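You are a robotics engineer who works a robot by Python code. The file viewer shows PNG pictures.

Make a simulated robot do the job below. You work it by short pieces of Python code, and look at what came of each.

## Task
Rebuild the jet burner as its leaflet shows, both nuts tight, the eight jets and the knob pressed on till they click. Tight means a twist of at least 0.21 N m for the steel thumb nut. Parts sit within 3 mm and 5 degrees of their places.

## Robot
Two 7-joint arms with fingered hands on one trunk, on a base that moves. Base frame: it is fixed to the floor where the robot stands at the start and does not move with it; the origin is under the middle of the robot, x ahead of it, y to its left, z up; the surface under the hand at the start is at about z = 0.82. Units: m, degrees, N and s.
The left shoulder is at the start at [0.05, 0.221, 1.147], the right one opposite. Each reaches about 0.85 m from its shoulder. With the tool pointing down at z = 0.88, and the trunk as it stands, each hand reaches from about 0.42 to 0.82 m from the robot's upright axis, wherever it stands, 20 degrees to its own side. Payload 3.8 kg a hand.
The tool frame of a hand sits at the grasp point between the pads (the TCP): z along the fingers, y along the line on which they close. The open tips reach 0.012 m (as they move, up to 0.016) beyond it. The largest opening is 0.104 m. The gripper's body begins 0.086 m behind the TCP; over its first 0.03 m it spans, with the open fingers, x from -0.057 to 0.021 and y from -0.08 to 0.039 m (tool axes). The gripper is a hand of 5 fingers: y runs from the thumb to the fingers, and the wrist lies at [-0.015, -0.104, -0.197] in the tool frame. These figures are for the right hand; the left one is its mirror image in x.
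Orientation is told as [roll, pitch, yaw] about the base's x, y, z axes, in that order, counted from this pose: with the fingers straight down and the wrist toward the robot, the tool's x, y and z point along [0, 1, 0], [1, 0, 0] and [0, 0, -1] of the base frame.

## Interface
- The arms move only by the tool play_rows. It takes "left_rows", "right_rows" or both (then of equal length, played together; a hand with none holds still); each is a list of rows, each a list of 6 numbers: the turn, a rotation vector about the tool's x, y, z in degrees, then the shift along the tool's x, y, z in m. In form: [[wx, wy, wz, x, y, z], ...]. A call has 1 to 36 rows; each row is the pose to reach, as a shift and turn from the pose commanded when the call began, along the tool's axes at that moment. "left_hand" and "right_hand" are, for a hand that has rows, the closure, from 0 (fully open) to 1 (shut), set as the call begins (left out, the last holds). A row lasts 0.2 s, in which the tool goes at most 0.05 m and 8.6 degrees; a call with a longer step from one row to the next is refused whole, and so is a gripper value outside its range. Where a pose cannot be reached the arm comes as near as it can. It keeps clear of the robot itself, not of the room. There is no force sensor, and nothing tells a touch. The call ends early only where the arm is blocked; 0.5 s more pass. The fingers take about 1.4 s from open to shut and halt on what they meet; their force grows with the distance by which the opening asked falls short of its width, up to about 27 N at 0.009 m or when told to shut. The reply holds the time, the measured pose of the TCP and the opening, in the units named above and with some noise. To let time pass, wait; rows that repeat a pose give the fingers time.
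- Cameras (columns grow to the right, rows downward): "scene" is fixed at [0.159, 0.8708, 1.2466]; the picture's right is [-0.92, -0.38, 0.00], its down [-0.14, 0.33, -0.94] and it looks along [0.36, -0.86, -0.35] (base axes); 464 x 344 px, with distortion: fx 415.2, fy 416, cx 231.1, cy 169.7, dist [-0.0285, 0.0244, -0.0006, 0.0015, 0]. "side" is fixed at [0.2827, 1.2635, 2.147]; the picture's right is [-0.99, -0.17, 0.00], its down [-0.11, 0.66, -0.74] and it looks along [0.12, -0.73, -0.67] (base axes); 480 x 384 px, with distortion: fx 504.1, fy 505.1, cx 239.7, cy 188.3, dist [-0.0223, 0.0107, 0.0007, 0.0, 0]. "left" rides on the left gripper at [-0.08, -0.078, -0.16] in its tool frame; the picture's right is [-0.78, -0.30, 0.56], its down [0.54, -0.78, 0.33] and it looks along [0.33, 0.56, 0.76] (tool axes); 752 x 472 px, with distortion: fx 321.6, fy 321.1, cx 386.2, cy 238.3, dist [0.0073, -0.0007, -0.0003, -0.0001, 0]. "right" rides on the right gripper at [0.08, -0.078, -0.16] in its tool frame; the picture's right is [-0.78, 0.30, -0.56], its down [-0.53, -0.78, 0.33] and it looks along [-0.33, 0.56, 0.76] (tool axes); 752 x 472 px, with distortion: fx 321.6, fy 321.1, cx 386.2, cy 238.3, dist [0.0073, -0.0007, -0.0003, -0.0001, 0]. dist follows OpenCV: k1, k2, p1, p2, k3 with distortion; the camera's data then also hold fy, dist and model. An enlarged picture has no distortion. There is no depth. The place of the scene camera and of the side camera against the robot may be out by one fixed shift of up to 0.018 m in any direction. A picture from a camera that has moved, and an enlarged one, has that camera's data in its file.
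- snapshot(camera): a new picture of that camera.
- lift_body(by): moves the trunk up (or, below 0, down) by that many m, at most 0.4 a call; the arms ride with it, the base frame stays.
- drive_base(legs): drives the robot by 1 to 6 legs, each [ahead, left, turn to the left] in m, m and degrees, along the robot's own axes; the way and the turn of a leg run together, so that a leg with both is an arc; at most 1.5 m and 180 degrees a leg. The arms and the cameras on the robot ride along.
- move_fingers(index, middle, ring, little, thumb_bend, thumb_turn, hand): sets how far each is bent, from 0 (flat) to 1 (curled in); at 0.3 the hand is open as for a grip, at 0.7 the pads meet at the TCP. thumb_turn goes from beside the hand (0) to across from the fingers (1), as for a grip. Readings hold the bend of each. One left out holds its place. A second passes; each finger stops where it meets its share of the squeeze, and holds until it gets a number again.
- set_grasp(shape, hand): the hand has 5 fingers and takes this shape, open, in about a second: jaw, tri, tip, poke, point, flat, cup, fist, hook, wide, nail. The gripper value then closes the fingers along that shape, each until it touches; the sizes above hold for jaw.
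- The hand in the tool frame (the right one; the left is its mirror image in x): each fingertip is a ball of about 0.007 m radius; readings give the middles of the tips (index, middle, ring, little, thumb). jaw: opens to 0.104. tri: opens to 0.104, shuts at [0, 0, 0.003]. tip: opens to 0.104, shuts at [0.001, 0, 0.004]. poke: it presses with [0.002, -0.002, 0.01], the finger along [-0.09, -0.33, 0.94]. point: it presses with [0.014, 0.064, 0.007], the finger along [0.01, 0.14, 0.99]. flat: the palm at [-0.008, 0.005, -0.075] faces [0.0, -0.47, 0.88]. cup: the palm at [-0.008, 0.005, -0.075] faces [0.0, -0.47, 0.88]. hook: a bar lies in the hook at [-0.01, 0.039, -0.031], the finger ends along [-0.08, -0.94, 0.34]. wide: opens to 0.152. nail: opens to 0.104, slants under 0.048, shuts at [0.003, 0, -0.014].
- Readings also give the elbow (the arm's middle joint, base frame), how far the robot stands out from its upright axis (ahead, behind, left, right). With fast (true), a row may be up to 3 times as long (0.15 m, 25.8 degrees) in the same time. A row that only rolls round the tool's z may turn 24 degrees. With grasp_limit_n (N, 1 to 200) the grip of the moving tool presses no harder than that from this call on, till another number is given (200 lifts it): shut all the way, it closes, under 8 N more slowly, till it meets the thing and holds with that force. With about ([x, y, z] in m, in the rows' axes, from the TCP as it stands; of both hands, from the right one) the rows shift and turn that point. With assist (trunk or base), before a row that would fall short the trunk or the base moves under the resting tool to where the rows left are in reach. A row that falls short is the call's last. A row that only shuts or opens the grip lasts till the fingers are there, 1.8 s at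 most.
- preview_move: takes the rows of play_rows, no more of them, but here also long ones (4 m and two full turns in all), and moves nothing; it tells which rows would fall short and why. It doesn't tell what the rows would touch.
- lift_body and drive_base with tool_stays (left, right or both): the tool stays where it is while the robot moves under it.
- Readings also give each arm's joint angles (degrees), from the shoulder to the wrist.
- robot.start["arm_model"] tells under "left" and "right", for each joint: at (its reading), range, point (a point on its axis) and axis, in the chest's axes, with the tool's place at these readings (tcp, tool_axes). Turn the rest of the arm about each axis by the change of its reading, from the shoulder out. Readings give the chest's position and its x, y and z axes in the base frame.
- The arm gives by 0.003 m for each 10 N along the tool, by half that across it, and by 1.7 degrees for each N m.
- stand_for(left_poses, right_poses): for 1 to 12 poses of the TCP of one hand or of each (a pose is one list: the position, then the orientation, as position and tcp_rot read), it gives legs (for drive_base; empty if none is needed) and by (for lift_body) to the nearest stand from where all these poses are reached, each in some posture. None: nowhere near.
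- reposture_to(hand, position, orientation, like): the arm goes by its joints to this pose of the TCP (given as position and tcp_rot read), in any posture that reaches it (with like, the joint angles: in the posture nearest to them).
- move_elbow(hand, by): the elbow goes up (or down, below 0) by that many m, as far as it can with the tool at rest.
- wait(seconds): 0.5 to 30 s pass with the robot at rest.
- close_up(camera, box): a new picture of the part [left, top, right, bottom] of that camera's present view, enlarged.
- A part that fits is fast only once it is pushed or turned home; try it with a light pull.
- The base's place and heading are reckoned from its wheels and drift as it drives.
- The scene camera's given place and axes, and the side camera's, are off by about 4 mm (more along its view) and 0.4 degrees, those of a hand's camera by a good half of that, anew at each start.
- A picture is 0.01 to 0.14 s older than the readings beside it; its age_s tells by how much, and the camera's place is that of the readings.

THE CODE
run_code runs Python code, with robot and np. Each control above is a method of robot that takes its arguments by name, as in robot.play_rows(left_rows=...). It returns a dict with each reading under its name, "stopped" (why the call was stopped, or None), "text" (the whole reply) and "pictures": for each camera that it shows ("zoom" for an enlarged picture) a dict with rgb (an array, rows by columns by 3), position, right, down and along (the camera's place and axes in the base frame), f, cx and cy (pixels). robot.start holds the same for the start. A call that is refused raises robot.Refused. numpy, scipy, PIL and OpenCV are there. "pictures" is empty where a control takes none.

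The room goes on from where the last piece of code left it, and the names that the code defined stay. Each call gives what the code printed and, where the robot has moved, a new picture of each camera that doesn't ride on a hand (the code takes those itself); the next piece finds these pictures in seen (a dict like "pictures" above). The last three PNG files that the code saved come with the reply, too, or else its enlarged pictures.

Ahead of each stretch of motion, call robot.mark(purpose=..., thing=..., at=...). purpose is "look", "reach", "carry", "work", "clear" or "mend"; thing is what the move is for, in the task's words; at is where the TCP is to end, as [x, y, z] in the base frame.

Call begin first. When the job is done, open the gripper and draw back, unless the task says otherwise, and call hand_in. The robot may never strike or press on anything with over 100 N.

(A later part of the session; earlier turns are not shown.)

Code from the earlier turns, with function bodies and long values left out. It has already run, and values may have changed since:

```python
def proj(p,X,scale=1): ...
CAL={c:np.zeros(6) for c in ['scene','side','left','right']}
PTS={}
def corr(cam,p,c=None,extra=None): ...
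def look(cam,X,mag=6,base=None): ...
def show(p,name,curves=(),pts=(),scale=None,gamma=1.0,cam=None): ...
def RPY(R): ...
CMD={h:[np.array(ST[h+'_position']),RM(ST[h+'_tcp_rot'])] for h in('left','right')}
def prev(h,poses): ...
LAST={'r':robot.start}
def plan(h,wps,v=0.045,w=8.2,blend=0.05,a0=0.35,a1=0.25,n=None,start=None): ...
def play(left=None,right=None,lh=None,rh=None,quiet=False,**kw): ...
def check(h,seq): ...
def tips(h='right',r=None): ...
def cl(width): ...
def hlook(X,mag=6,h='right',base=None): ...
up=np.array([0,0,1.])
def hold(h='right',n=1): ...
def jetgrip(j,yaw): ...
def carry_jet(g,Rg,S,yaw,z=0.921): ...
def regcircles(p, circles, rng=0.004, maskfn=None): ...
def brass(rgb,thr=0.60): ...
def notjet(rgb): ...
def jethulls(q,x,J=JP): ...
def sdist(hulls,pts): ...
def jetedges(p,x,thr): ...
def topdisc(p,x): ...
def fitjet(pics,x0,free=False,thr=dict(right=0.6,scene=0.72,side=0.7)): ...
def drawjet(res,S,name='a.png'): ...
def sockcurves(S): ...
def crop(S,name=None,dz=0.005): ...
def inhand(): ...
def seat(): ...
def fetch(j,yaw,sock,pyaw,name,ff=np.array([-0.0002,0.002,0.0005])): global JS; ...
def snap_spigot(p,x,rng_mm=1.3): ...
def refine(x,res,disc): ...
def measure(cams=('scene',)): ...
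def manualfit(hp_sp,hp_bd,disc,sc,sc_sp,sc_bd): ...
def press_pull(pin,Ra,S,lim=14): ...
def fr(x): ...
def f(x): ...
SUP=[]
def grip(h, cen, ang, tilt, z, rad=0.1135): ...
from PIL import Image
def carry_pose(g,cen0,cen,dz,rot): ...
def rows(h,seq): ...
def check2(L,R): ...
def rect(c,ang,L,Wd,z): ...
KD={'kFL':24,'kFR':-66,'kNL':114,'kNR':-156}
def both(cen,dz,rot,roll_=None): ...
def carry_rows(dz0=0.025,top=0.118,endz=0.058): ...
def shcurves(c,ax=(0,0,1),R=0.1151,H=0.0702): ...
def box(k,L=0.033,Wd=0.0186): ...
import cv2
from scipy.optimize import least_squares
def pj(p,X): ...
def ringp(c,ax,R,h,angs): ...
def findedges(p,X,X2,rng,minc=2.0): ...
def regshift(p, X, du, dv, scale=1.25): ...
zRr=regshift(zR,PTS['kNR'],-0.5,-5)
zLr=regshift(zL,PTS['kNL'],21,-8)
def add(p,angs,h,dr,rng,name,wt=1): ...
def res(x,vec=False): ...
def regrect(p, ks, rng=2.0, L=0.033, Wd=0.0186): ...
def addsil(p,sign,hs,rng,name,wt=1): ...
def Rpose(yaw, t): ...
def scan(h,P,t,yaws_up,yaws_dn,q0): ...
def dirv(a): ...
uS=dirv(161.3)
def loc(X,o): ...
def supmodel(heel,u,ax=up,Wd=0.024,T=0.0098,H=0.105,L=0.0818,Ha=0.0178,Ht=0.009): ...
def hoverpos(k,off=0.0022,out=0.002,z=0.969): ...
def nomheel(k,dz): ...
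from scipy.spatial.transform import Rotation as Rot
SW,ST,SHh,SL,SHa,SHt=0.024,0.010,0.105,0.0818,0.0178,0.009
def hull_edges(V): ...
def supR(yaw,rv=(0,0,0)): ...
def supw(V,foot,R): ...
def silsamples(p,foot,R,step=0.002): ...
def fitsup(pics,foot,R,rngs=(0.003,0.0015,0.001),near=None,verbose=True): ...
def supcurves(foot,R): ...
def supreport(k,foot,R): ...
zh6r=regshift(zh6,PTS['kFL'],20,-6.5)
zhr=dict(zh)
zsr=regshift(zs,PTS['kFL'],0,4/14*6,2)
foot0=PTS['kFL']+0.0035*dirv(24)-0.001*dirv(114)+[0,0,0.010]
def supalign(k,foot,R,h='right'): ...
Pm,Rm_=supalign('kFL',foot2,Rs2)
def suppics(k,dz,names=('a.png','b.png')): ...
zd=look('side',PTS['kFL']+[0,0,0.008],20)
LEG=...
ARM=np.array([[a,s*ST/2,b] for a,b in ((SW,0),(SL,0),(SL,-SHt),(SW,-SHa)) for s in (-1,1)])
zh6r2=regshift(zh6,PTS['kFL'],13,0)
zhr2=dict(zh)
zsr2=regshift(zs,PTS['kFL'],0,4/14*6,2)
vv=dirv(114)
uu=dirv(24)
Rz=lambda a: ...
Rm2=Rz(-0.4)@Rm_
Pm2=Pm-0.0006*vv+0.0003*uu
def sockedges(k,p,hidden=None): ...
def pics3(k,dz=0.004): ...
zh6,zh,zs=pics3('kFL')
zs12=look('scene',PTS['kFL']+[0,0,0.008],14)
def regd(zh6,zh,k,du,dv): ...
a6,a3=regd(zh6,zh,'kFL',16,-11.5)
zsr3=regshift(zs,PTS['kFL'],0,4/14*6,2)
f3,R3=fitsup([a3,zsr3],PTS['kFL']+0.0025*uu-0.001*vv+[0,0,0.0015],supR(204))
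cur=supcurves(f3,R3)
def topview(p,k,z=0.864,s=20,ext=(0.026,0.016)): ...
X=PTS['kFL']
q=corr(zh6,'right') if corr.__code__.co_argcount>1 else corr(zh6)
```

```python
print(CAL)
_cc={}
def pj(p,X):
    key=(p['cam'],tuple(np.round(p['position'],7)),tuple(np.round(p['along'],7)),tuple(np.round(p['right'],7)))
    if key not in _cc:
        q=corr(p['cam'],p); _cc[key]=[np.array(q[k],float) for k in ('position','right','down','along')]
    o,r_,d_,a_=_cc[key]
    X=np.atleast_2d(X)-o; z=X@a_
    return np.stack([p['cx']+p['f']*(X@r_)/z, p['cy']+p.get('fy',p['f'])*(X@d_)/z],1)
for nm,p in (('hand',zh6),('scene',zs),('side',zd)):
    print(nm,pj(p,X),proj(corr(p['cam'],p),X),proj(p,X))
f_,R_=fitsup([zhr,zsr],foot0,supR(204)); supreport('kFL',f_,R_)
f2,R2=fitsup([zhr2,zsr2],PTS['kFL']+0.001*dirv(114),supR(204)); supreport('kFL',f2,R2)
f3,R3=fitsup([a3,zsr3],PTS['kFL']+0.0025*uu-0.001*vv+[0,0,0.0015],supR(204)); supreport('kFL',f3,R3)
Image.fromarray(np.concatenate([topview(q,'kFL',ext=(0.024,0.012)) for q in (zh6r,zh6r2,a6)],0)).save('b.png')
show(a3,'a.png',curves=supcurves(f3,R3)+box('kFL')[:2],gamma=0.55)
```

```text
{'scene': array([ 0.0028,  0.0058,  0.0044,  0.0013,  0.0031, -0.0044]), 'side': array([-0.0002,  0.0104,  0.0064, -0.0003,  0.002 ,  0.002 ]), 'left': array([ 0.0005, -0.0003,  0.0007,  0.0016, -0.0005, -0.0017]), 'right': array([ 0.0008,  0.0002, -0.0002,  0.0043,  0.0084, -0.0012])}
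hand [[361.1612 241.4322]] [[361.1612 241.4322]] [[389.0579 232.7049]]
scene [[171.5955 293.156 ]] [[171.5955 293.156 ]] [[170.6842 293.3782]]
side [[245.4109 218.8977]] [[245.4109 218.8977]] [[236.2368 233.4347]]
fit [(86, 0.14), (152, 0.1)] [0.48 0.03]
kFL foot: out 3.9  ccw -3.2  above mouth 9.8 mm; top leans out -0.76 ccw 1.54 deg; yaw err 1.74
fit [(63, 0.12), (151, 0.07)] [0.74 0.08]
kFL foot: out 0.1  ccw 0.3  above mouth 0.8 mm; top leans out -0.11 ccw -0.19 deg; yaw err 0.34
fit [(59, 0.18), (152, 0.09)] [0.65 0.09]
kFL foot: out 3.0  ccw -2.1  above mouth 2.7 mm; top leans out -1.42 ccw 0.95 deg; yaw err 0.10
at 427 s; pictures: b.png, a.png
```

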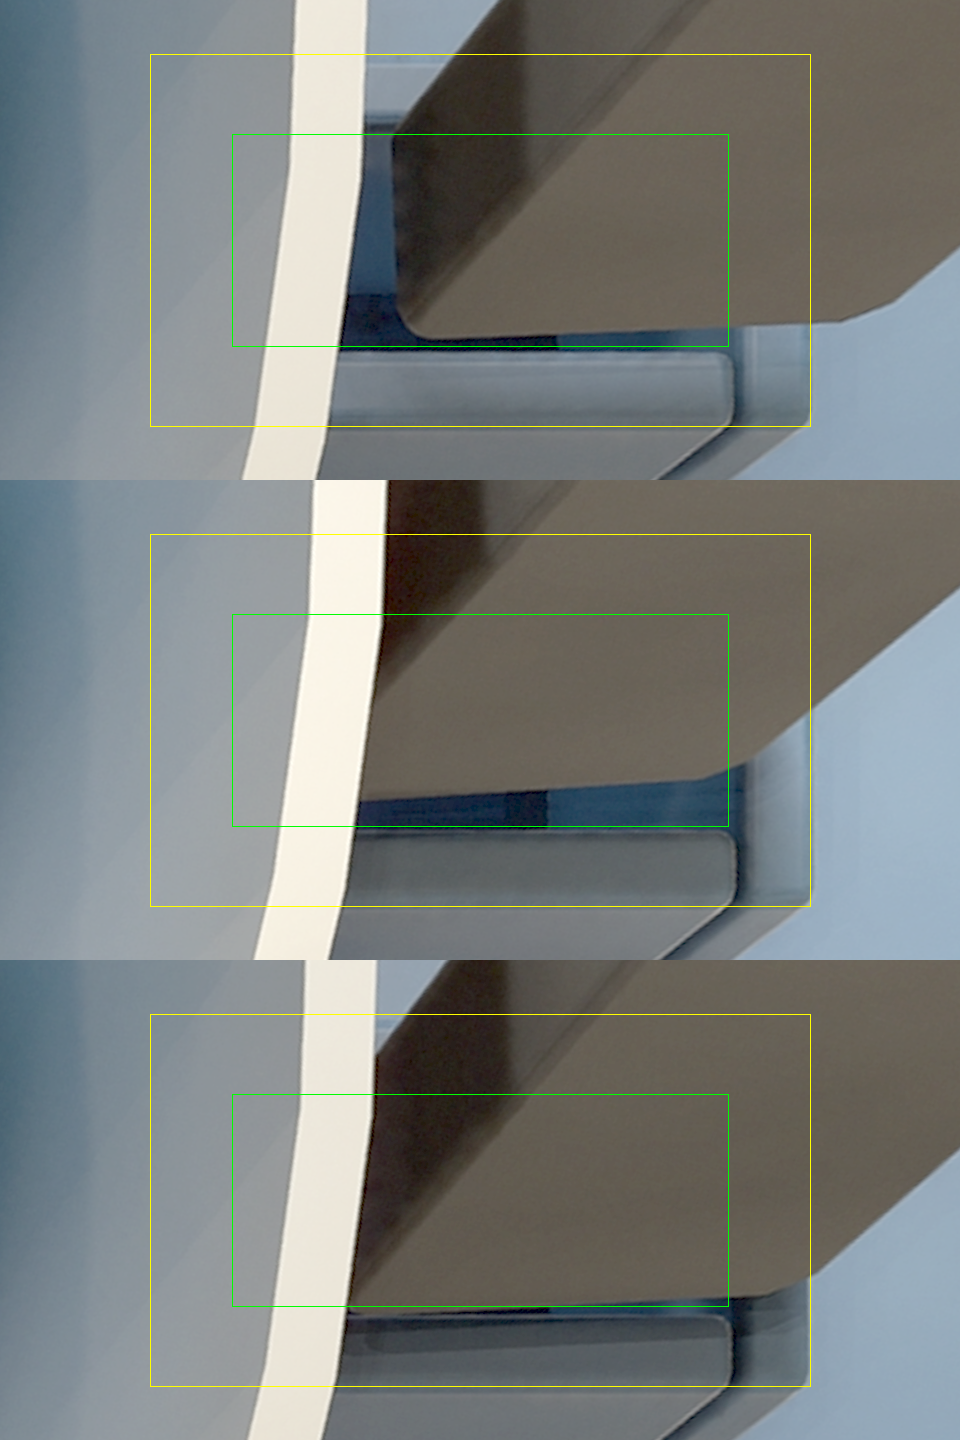

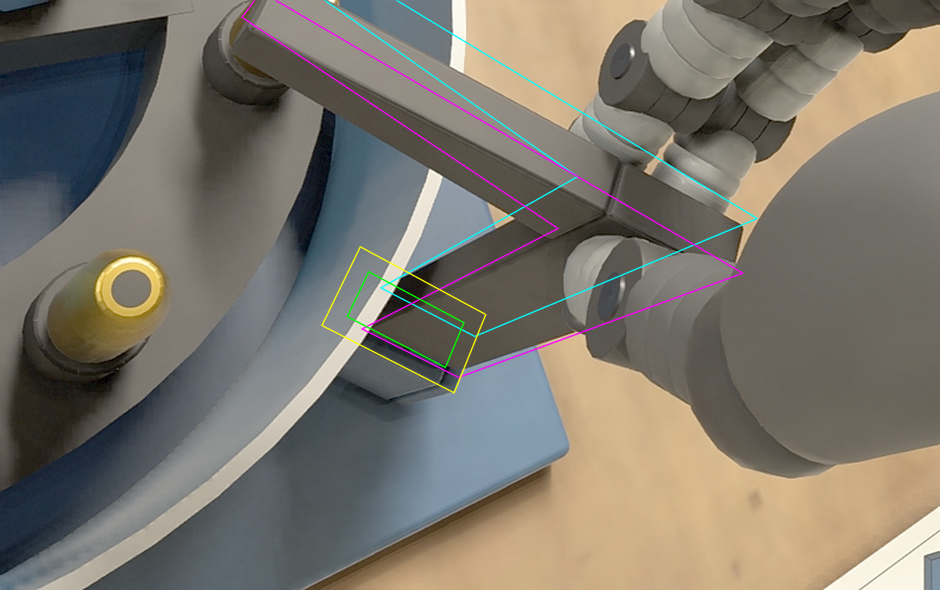

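```python
rr_=0.0010; ST=0.0100
def mkmodel():
    global LEG,ARM
    r=rr_; t=ST/2-r
    LEG=np.array([[a,s*t,b] for a in (r,SW-r) for s in (-1,1) for b in (-r,-SHh+0.0033)]+[[a,s*t,-SHh+r] for a in (0.0025,SW-0.0025) for s in (-1,1)])
    ARM=np.array([[a,s*t,b] for a,b in ((SW+r,-r),(SL-r,-r),(SL-r,-SHt+r),(SW+r,-SHa+r)) for s in (-1,1)])
mkmodel()
def fitsup(pics,foot,R,rngs=(0.002,0.0015,0.001,0.0008),verbose=True,ret=False):
    for rng in rngs:
        O=[]
        for ip,p in enumerate(pics):
            S=silsamples(p,foot,R,0.0015)
            S=[s for s in S if not (s[0][0]<0.036 and s[0][2]>-0.026)]
            X=np.array([s[0] for s in S]); X2=np.array([s[1] for s in S])
            Xw=supw(X,foot,R); X2w=supw(X2,foot,R)
            cam=np.array(corr(p['cam'],p)['position'])
            nn=np.cross(X2w-Xw,Xw-cam); nn/=np.linalg.norm(nn,axis=1)[:,None]
            cen=np.where((X[:,:1]>SW),supw(ARM.mean(0)[None],foot,R),supw(LEG.mean(0)[None],foot,R))
            nn*=np.sign(((Xw-cen)*nn).sum(1))[:,None]
            Xl=X+(nn@R)*rr_; X2l=X2+(nn@R)*rr_
            z=(foot-np.array(p['position']))@np.array(p['along']); k=p['f']/z
            E=findedges(p,supw(Xl,foot,R),supw(X2l,foot,R),max(1.5,rng*k),1.2)
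            for x_,e in zip(Xl,E):
                if e is not None: O.append((ip,x_,e[0],e[1],k))
        def rs(x,vec=False):
            f=foot+x[:3]/1000; RR=Rot.from_rotvec(np.radians(x[3:6])).as_matrix()@R; o=np.zeros(len(O))
            for ip,p in enumerate(pics):
                I=[i for i,a in enumerate(O) if a[0]==ip]
                if not I: continue
                U=pj(p,supw(np.array([O[i][1] for i in I]),f,RR))
                o[I]=((U-np.array([O[i][2] for i in I]))*np.array([O[i][3] for i in I])).sum(1)/O[I[0]][4]*1000-x[6+ip]
            return o if vec else np.r_[o,x[6:]*5]
        f_=least_squares(rs,np.zeros(6+len(pics)),loss='cauchy',f_scale=0.2); x=f_.x
        foot=foot+x[:3]/1000; R=Rot.from_rotvec(np.radians(x[3:6])).as_matrix()@R
    o=rs(x,True)
    if verbose: print('fit',[(sum(a[0]==ip for a in O),round(float(np.median(np.abs([v for v,a in zip(o,O) if a[0]==ip]+[0]))),2)) for ip in range(len(pics))],x[6:].round(2))
    if ret: return foot,R,float(np.sum(np.exp(-(o/0.25)**2)))
    return foot,R
def lean(k,out,ccw,yaw): 
    u=dirv(KD[k]); v=np.cross(up,u)
    return supR(KD[k]+180+yaw,out*v-ccw*u)
def foot_(k,o,c,h): 
    u=dirv(KD[k]); return PTS[k]+(o*u+c*np.cross(up,u)+h*up)/1000
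f_,R_=fitsup([zhr,zh6r,zsr],foot_('kFL',3.8,-2.5,9.7),lean('kFL',-0.8,0.5,2.1)); supreport('kFL',f_,R_)
f2,R2=fitsup([zhr2,zh6r2,zsr2],foot_('kFL',0,1.3,0),lean('kFL',-0.1,-1.5,3.6)); supreport('kFL',f2,R2)
f3,R3=fitsup([a3,a6,zsr3],foot_('kFL',3,-0.8,2),lean('kFL',-1.4,-0.7,2.2)); supreport('kFL',f3,R3)
show(a3,'a.png',curves=supcurves(f3,R3)+box('kFL')[:2],gamma=0.55); show(zhr,'b.png',curves=supcurves(f_,R_)+box('kFL')[:2],gamma=0.55); show(zsr3,'c.png',curves=supcurves(f3,R3)+box('kFL')[:2],gamma=0.55)
```

```text
fit [(171, 0.06), (102, 0.04), (185, 0.11)] [ 0.09  0.05 -0.02]
kFL foot: out 4.0  ccw -2.7  above mouth 9.6 mm; top leans out -0.83 ccw 0.83 deg; yaw err 2.75
fit [(164, 0.04), (94, 0.05), (198, 0.13)] [ 0.07  0.05 -0.03]
kFL foot: out 0.4  ccw 1.0  above mouth 0.2 mm; top leans out -0.40 ccw -1.05 deg; yaw err 3.89
fit [(162, 0.03), (95, 0.02), (181, 0.12)] [ 0.14  0.13 -0.07]
kFL foot: out 3.3  ccw -1.1  above mouth 1.7 mm; top leans out -1.60 ccw -0.47 deg; yaw err 3.16
at 427 s; pictures: a.png, b.png, c.png
```

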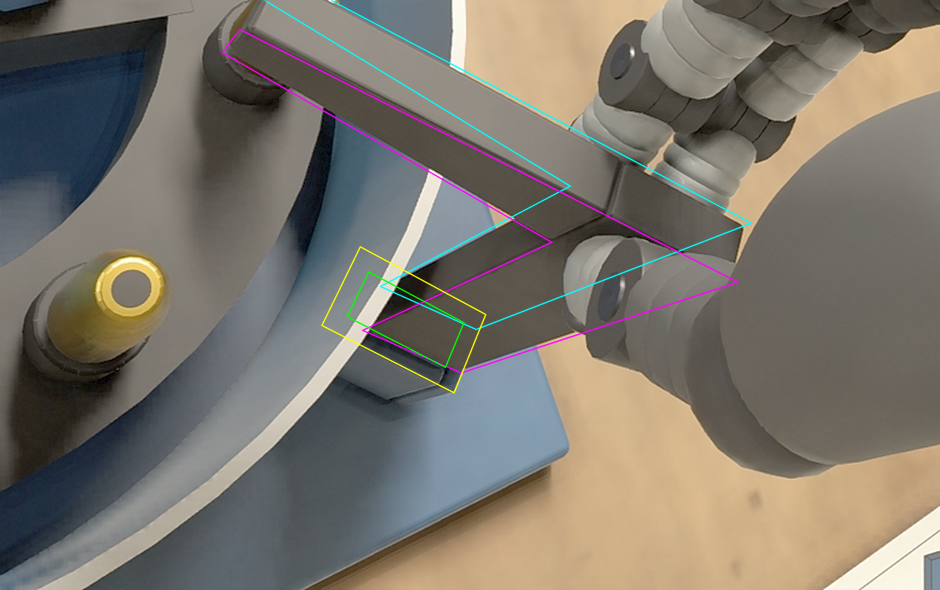

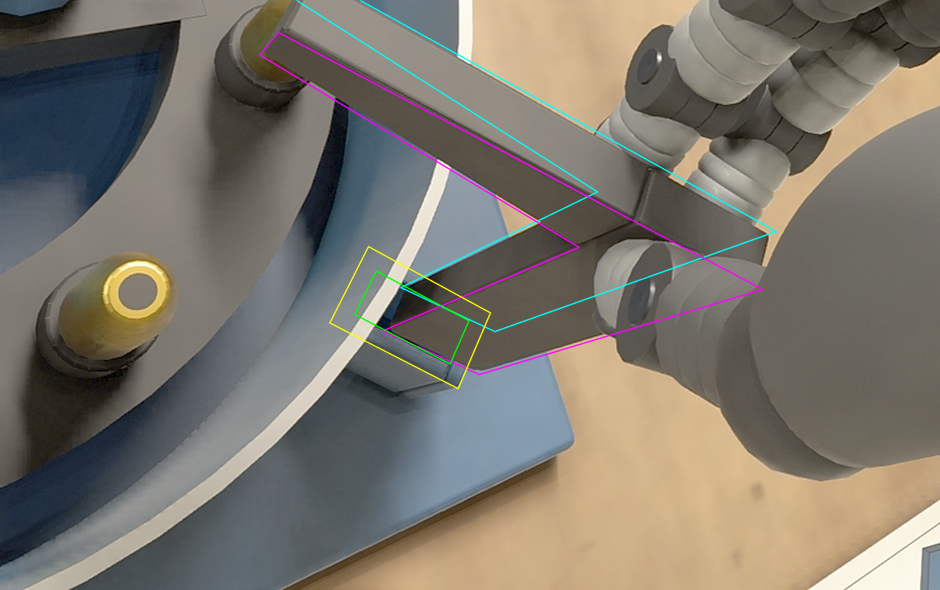

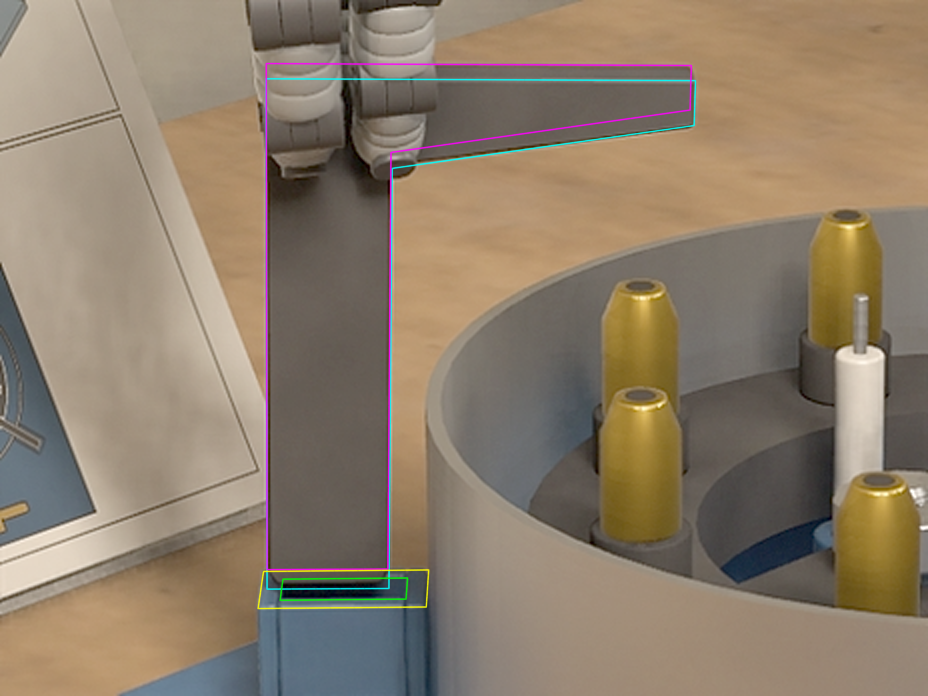

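```python
Pm,Rm_=supalign('kFL',f3,R3); print(Pm,RPY(Rm_),CMD['right'][0])
pc,Rc0=CMD['right']
mid=Rot.from_matrix(Rc0)*Rot.from_rotvec(0.5*(Rot.from_matrix(Rc0).inv()*Rot.from_matrix(Rm_)).as_rotvec())
play(right=[((pc+Pm+[0,0,0.0017])/2,mid.as_matrix()),(Pm+[0,0,0.0012],Rm_)])
REF={}
def autoreg(p,k,ref):
    # shift hand camera so the socket matches an earlier registered flattened view
    pass
zh6,zh,zs=pics3('kFL')
Image.fromarray(topview(zh6,'kFL',ext=(0.024,0.016))).save('a.png')
zs12=look('scene',PTS['kFL']+[0,0,0.008],14); show(zs12,'b.png',curves=box('kFL')[:2],gamma=0.6)
```

```text
[0.5685 0.0722 0.9587] [  2.3812  -0.942  110.9831] [0.5698 0.0705 0.9603]
t=427.8 right [0.5681 0.0725 0.962 ] [2.2, -1.1, 110.9] dev mm [-0.4  0.3  2.1] deg [ 0.21 -0.11 -0.09] w 0.0046
at 428 s; pictures: scene, side, a.png, b.png
```

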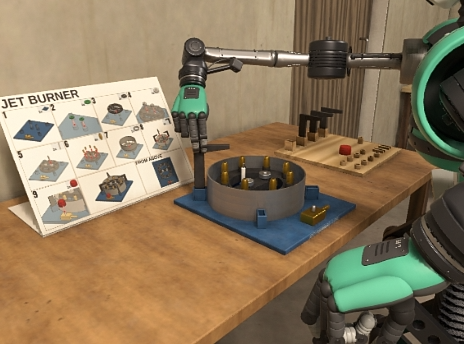

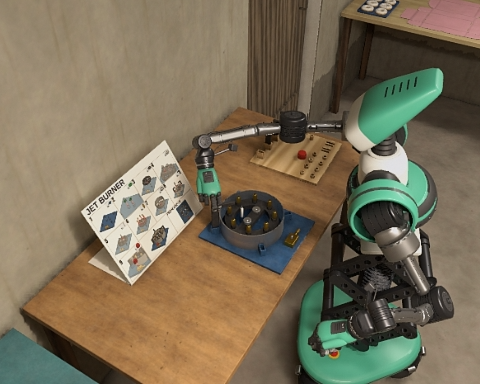

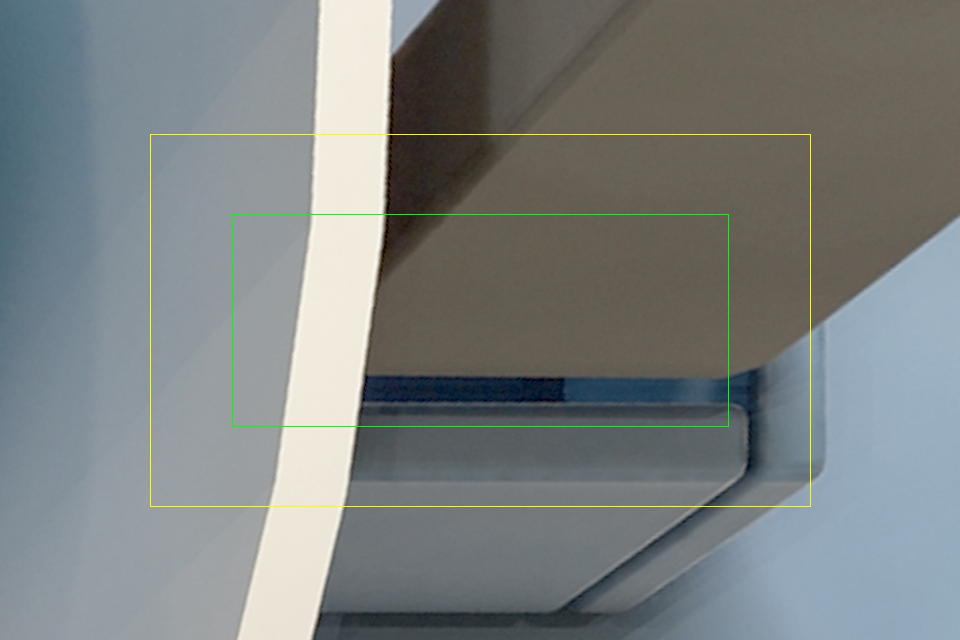

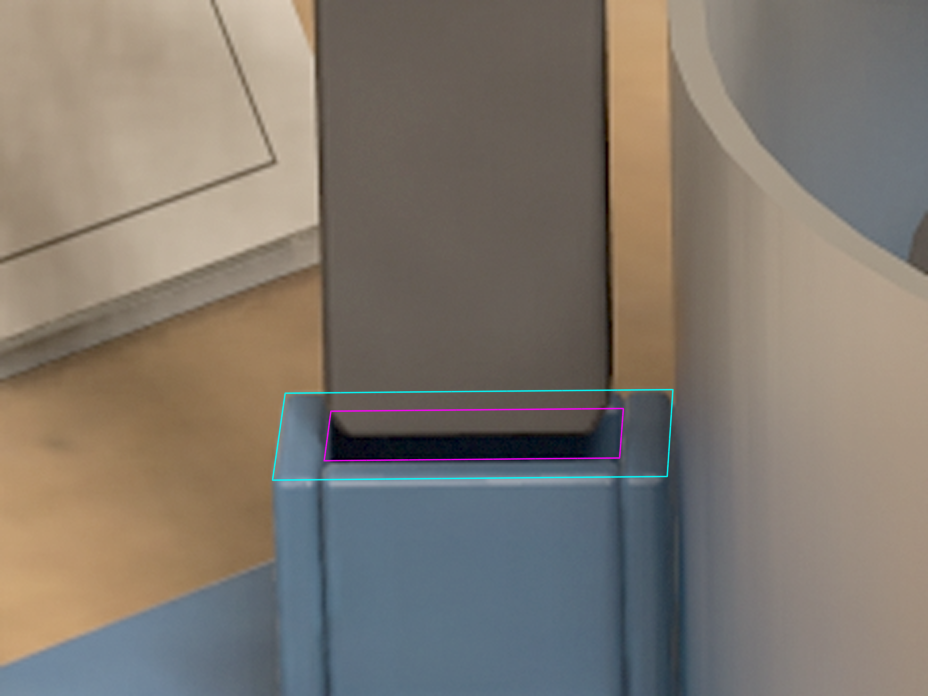

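```python
robot.mark(purpose='carry',thing='first pan support',at=[float(Pm[0]),float(Pm[1]),0.930])
play(right=[(Pm+[0,0,d],Rm_) for d in (-0.0005,-0.0025,-0.0045,-0.007)])
zs12=look('scene',PTS['kFL']+[0,0,0.008],14); show(zs12,'b.png',curves=box('kFL')[:2],gamma=0.6)
```

```text
t=429.0 right [0.5691 0.0731 0.9538] [2.5, -1.1, 110.8] dev mm [0.6 0.9 2.1] deg [ 0.11  0.17 -0.18] w 0.0046
at 429 s; pictures: scene, side, b.png
```

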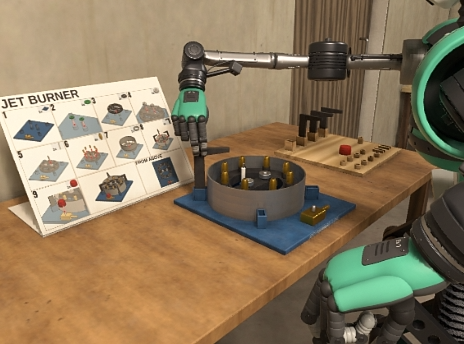

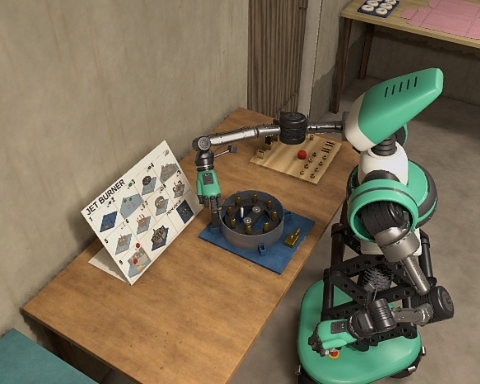

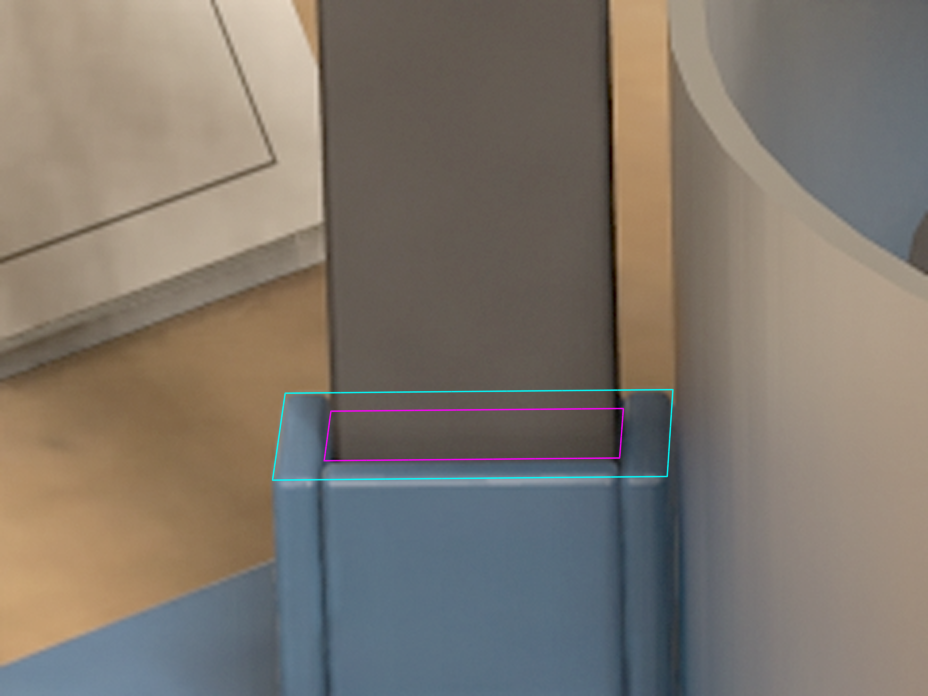

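```python
play(right=[(Pm+[0,0,d],Rm_) for d in (-0.012,-0.019,-0.025,-0.030,-0.033)])
zh,zs=suppics('kFL',-0.030)
# preview of the next one
def suppick(i,yaw,t,off=0.0142,z=0.930):
    P=SUP[i]+off*uS; P[2]=z; return P,Rpose(yaw,t)
for t in (-20,-25,-30,-35):
    G,RG=suppick(1,71.3,t,0.012,0.927); PN=hoverpos('kNL',0.0,0.002,0.966)
    ok=prev('right',[(CMD['right'][0]+[0,0,0.06],CMD['right'][1]),(G+[0,0,0.05],RG),(G,RG),(G+[0,0,0.115],RG),(np.array([0.42,-0.15,1.04]),Rpose(135,t)),(PN+[0,0,0.07],Rpose(204,t)),(PN,Rpose(204,t)),(PN-[0,0,0.04],Rpose(204,t)),(PN-[0,0,0.04],Rpose(209,t))])
    print(t,ok['text'].split('\n')[0])
```

```text
t=430.3 right [0.5672 0.0742 0.9304] [2.5, -1.1, 111.0] dev mm [-1.3  2.   4.7] deg [0.1  0.17 0.02] w 0.0039
-20 every row is in reach
-25 every row is in reach
-30 every row is in reach
-35 every row is in reach
at 430 s; pictures: scene, side, a.png, b.png
```

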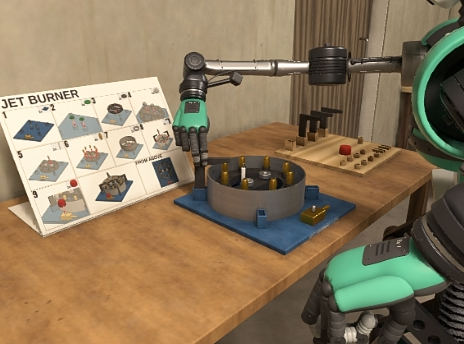

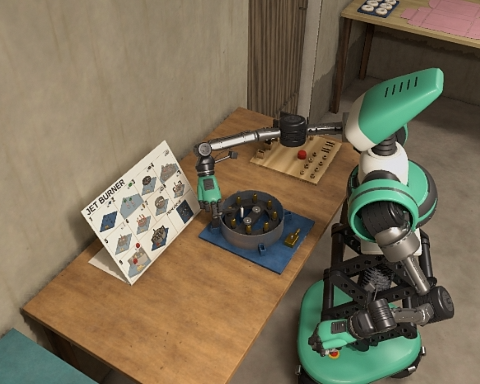

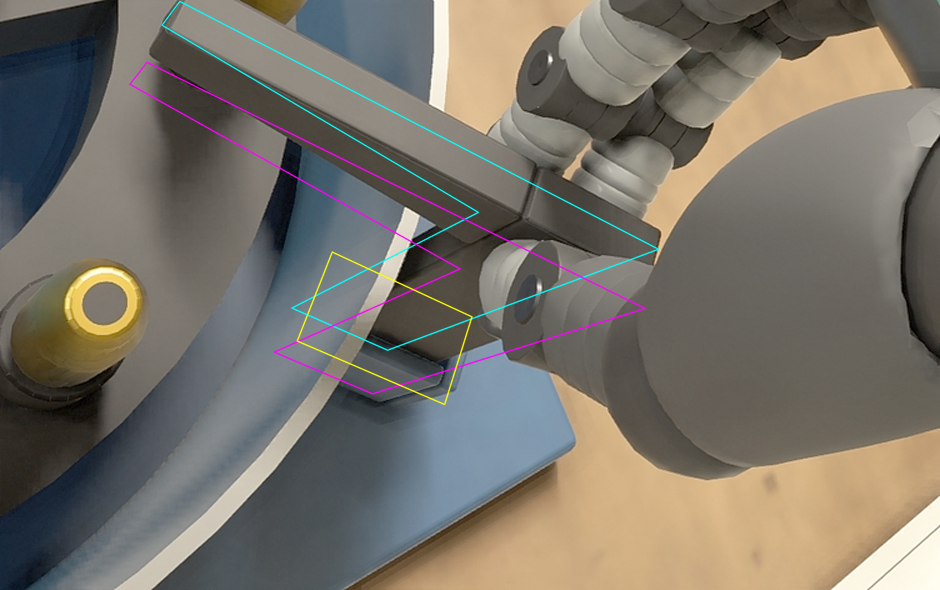

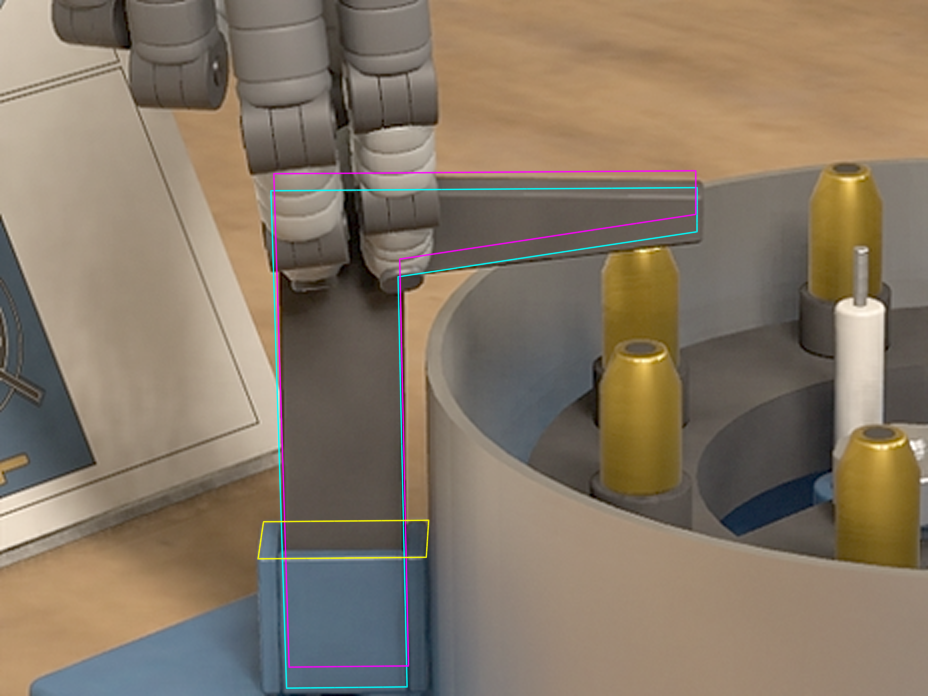

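```python
pc,Rc0=CMD['right']
robot.mark(purpose='clear',thing='first pan support',at=[float(x) for x in pc])
play(right=hold('right',1),rh=cl(0.030))
G,RG=suppick(1,68.8,-20,0.015,0.930); G=G+0.0004*dirv(71.3)
seq=plan('right',[(pc+[0,0,0.065],Rc0,0.03),(G+[0,0,0.065],RG,0.03),(G+[0,0,0.030],RG)])
check('right',seq)
robot.mark(purpose='reach',thing='second pan support',at=[float(x) for x in G])
play(right=seq)
z0=hlook(SUP[1]+0.03*uS-[0,0,0.01],2.5); show(z0,'a.png',curves=supmodel(SUP[1],uS),pts=tips('right'),gamma=0.6)
zs=look('scene',PTS['kFL']-0.025*dirv(24)+[0,0,0.04],6); show(zs,'b.png',curves=supcurves(PTS['kFL']-[0,0,0.03],supR(204)),gamma=0.6)
```

```text
t=432.1 right [0.5672 0.0731 0.9273] [2.5, -1.2, 111.0] dev mm [-1.3  0.9  1.6] deg [0.2  0.2  0.02] w 0.0288
t=435.9 right [ 0.4461 -0.4436  0.9596] [-19.8, -0.2, 69.1] dev mm [-0.5  1.  -0.4] deg [0.26 0.11 0.3 ] w 0.0284
at 436 s; pictures: scene, side, a.png, b.png
```

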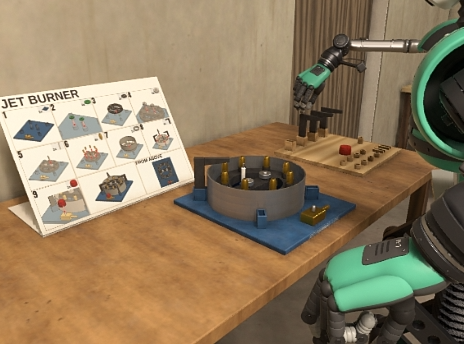

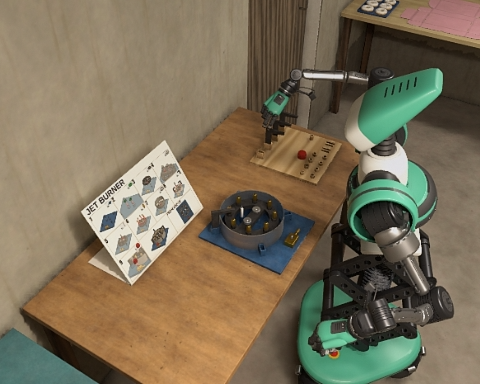

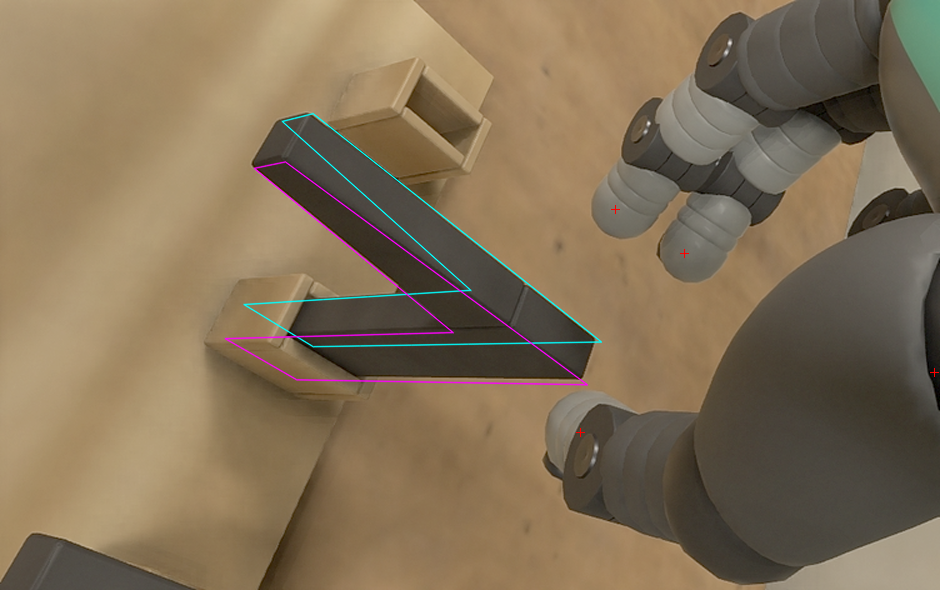

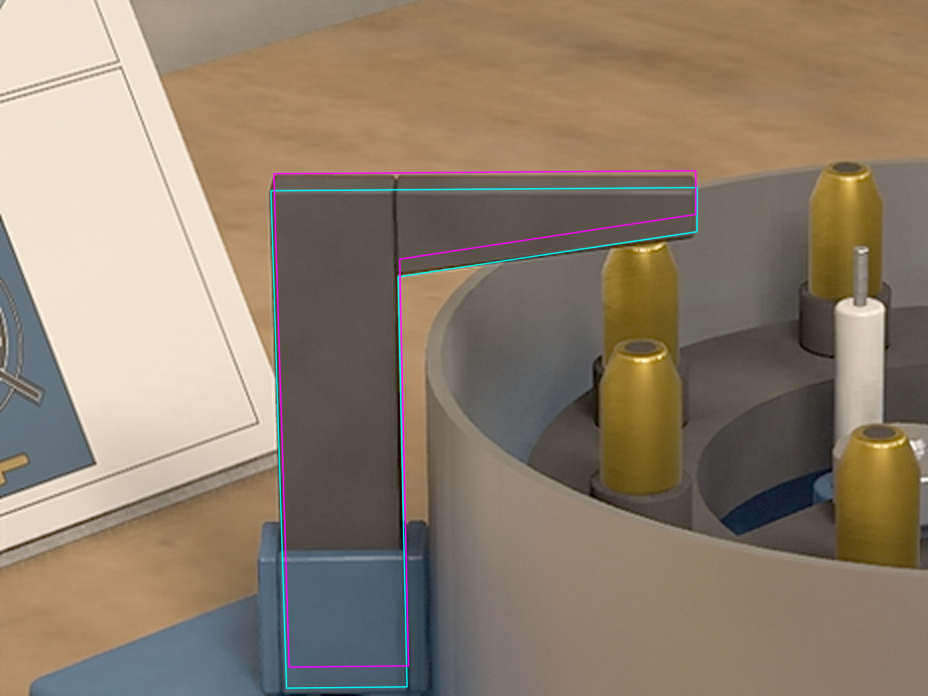

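```python
play(right=plan('right',[(G,RG)],v=0.016))
play(right=hold('right',1),rh=1.0,grasp_limit_n=18)
print(LAST['r']['right_fingertips'])
assert 0.001<LAST['r']['right_width']<0.010
PN=hoverpos('kNL',0.003,0.002,0.968); RN=Rpose(201.5,-20)
s1=[(G+[0,0,d],RG) for d in (0.004,0.012,0.024,0.038)]
s2=plan('right',[(G+[0,0,0.11],RG,0.04),(np.array([0.43,-0.15,1.04]),Rpose(135,-20),0.1),(np.array([PN[0],PN[1],1.04])+0.004*dirv(114),RN,0.025),(PN,RN)],start=s1[-1],a0=0.45,v=0.042)
print(len(s1+s2)); check('right',s1+s2)
robot.mark(purpose='carry',thing='second pan support',at=[float(PN[0]),float(PN[1]),0.930])
play(right=s1+s2)
zh6,zh,zs=pics3('kNL')
cur=supcurves(foot_('kNL',2,0,9),supR(294))
show(zh,'a.png',curves=cur+box('kNL')[:2],gamma=0.55); show(zs,'b.png',curves=cur+box('kNL')[:2],gamma=0.6)
Image.fromarray(topview(zh6,'kNL',ext=(0.024,0.016))).save('c.png')
```

```text
t=437.1 right [ 0.447  -0.4446  0.9309] [-19.8, -0.1, 69.1] dev mm [0.4 0.  0.9] deg [0.17 0.15 0.3 ] w 0.0284
t=438.8 right [ 0.447  -0.4442  0.9311] [-19.8, -0.2, 69.1] dev mm [0.4 0.4 1.1] deg [0.26 0.11 0.3 ] w 0.0036
[[0.0093, 0.01, 0.0038], [-0.009, 0.0109, 0.0039], [-0.0248, -0.0077, -0.0599], [-0.0351, -0.0083, -0.0673], [0.0001, -0.009, 0.0028]]
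26
t=444.5 right [0.3957 0.1383 0.9699] [-20.4, 0.1, -158.7] dev mm [-1.1  0.9  1.9] deg [ 0.41  0.05 -0.2 ] w 0.0025
at 445 s; pictures: scene, side, a.png, b.png, c.png
```

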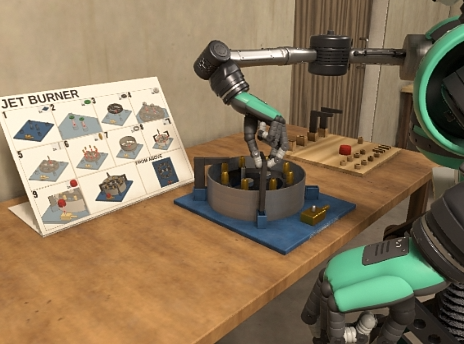

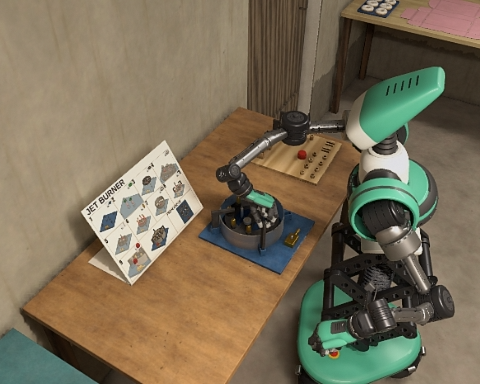

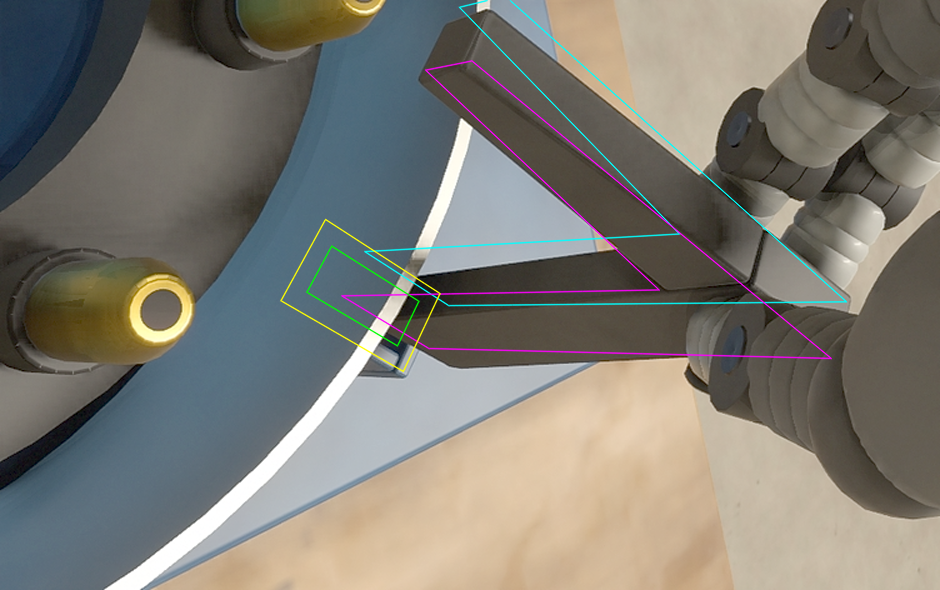

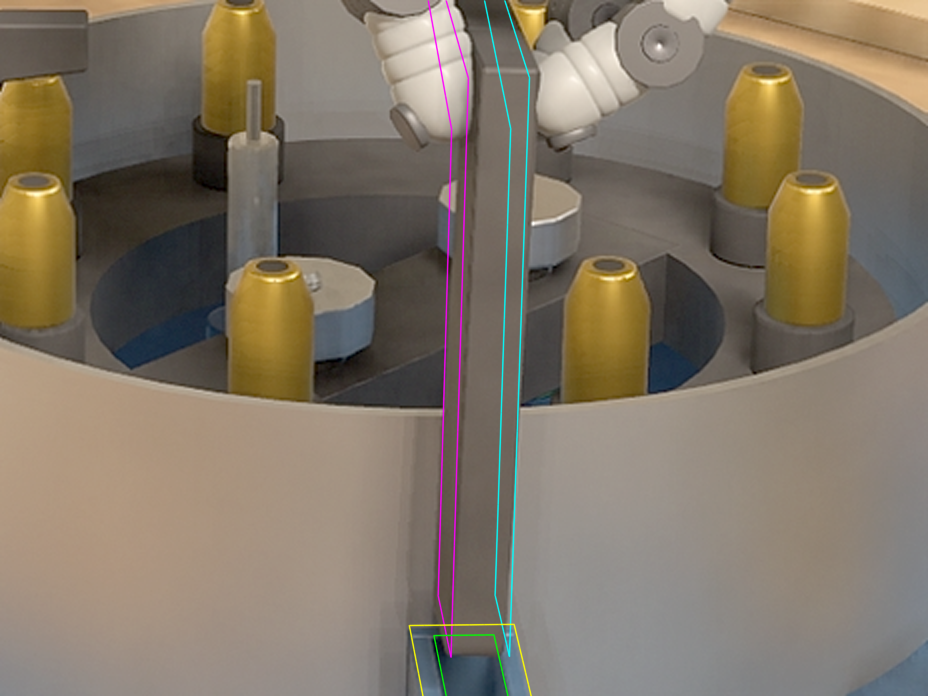

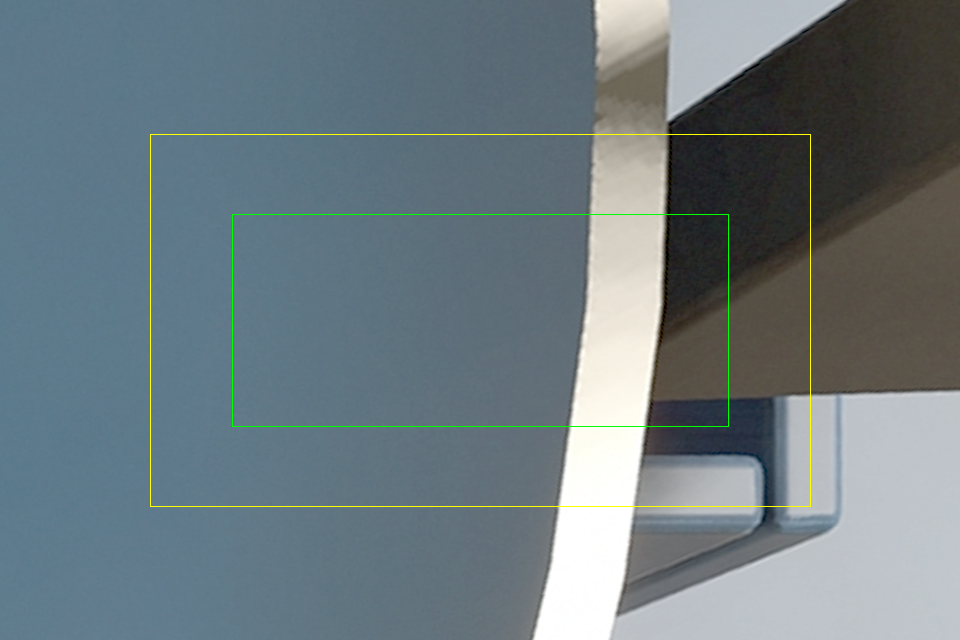

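```python
def regtop(ps,k,x_end,y_in,side=-1):
    # x_end: px of the socket's outer end in the 32 mm high flattened view; y_in: px of the near wall's inner edge
    u=dirv(KD[k]); v=np.cross(up,u)
    du=(x_end-810)/20; dv=(320-y_in)/20-side*5.75
    out=[]
    for p in ps:
        q=dict(p); q['position']=np.array(p['position'])-(du*u+dv*v)/1000; out.append(q)
    return out
def multifit(pics,k,o,c,h,lo=0,lc=0,yaws=(-2,0,2),cs=(0,),os_=(0,)):
    best=None
    for y in yaws:
        for dc in cs:
            for do in os_:
                f,R,sc=fitsup(pics,foot_(k,o+do,c+dc,h),lean(k,lo,lc,y),verbose=False,ret=True)
                if best is None or sc>best[2]: best=(f,R,sc)
    f,R=fitsup(pics,best[0],best[1],rngs=(0.001,0.0008)); supreport(k,f,R); return f,R
a6,a3=regtop([zh6,zh],'kNL',842,455)
zs=look('scene',PTS['kNL']+[0,0,0.055],5.5)
zs12=look('scene',PTS['kNL']+[0,0,0.012],12)
zd=look('side',PTS['kNL']+[0,0,0.05],10)
f3,R3=multifit([a3,a6,zs,zs12],'kNL',4,-0.5,9.5,-1.5,1.2,yaws=(-3,-1,1,3))
cur=supcurves(f3,R3)
show(a3,'a.png',curves=cur+box('kNL')[:2],gamma=0.55); show(zs12,'b.png',curves=cur+box('kNL')[:2],gamma=0.6); show(zd,'c.png',curves=cur+box('kNL')[:2],gamma=0.6)
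```

```text
fit [(188, 0.07), (79, 0.02), (140, 0.11), (52, 0.06)] [ 0.06  0.09  0.05 -0.02]
kNL foot: out 7.0  ccw -1.4  above mouth 10.3 mm; top leans out -3.53 ccw 1.80 deg; yaw err 1.19
at 445 s; pictures: a.png, b.png, c.png
```

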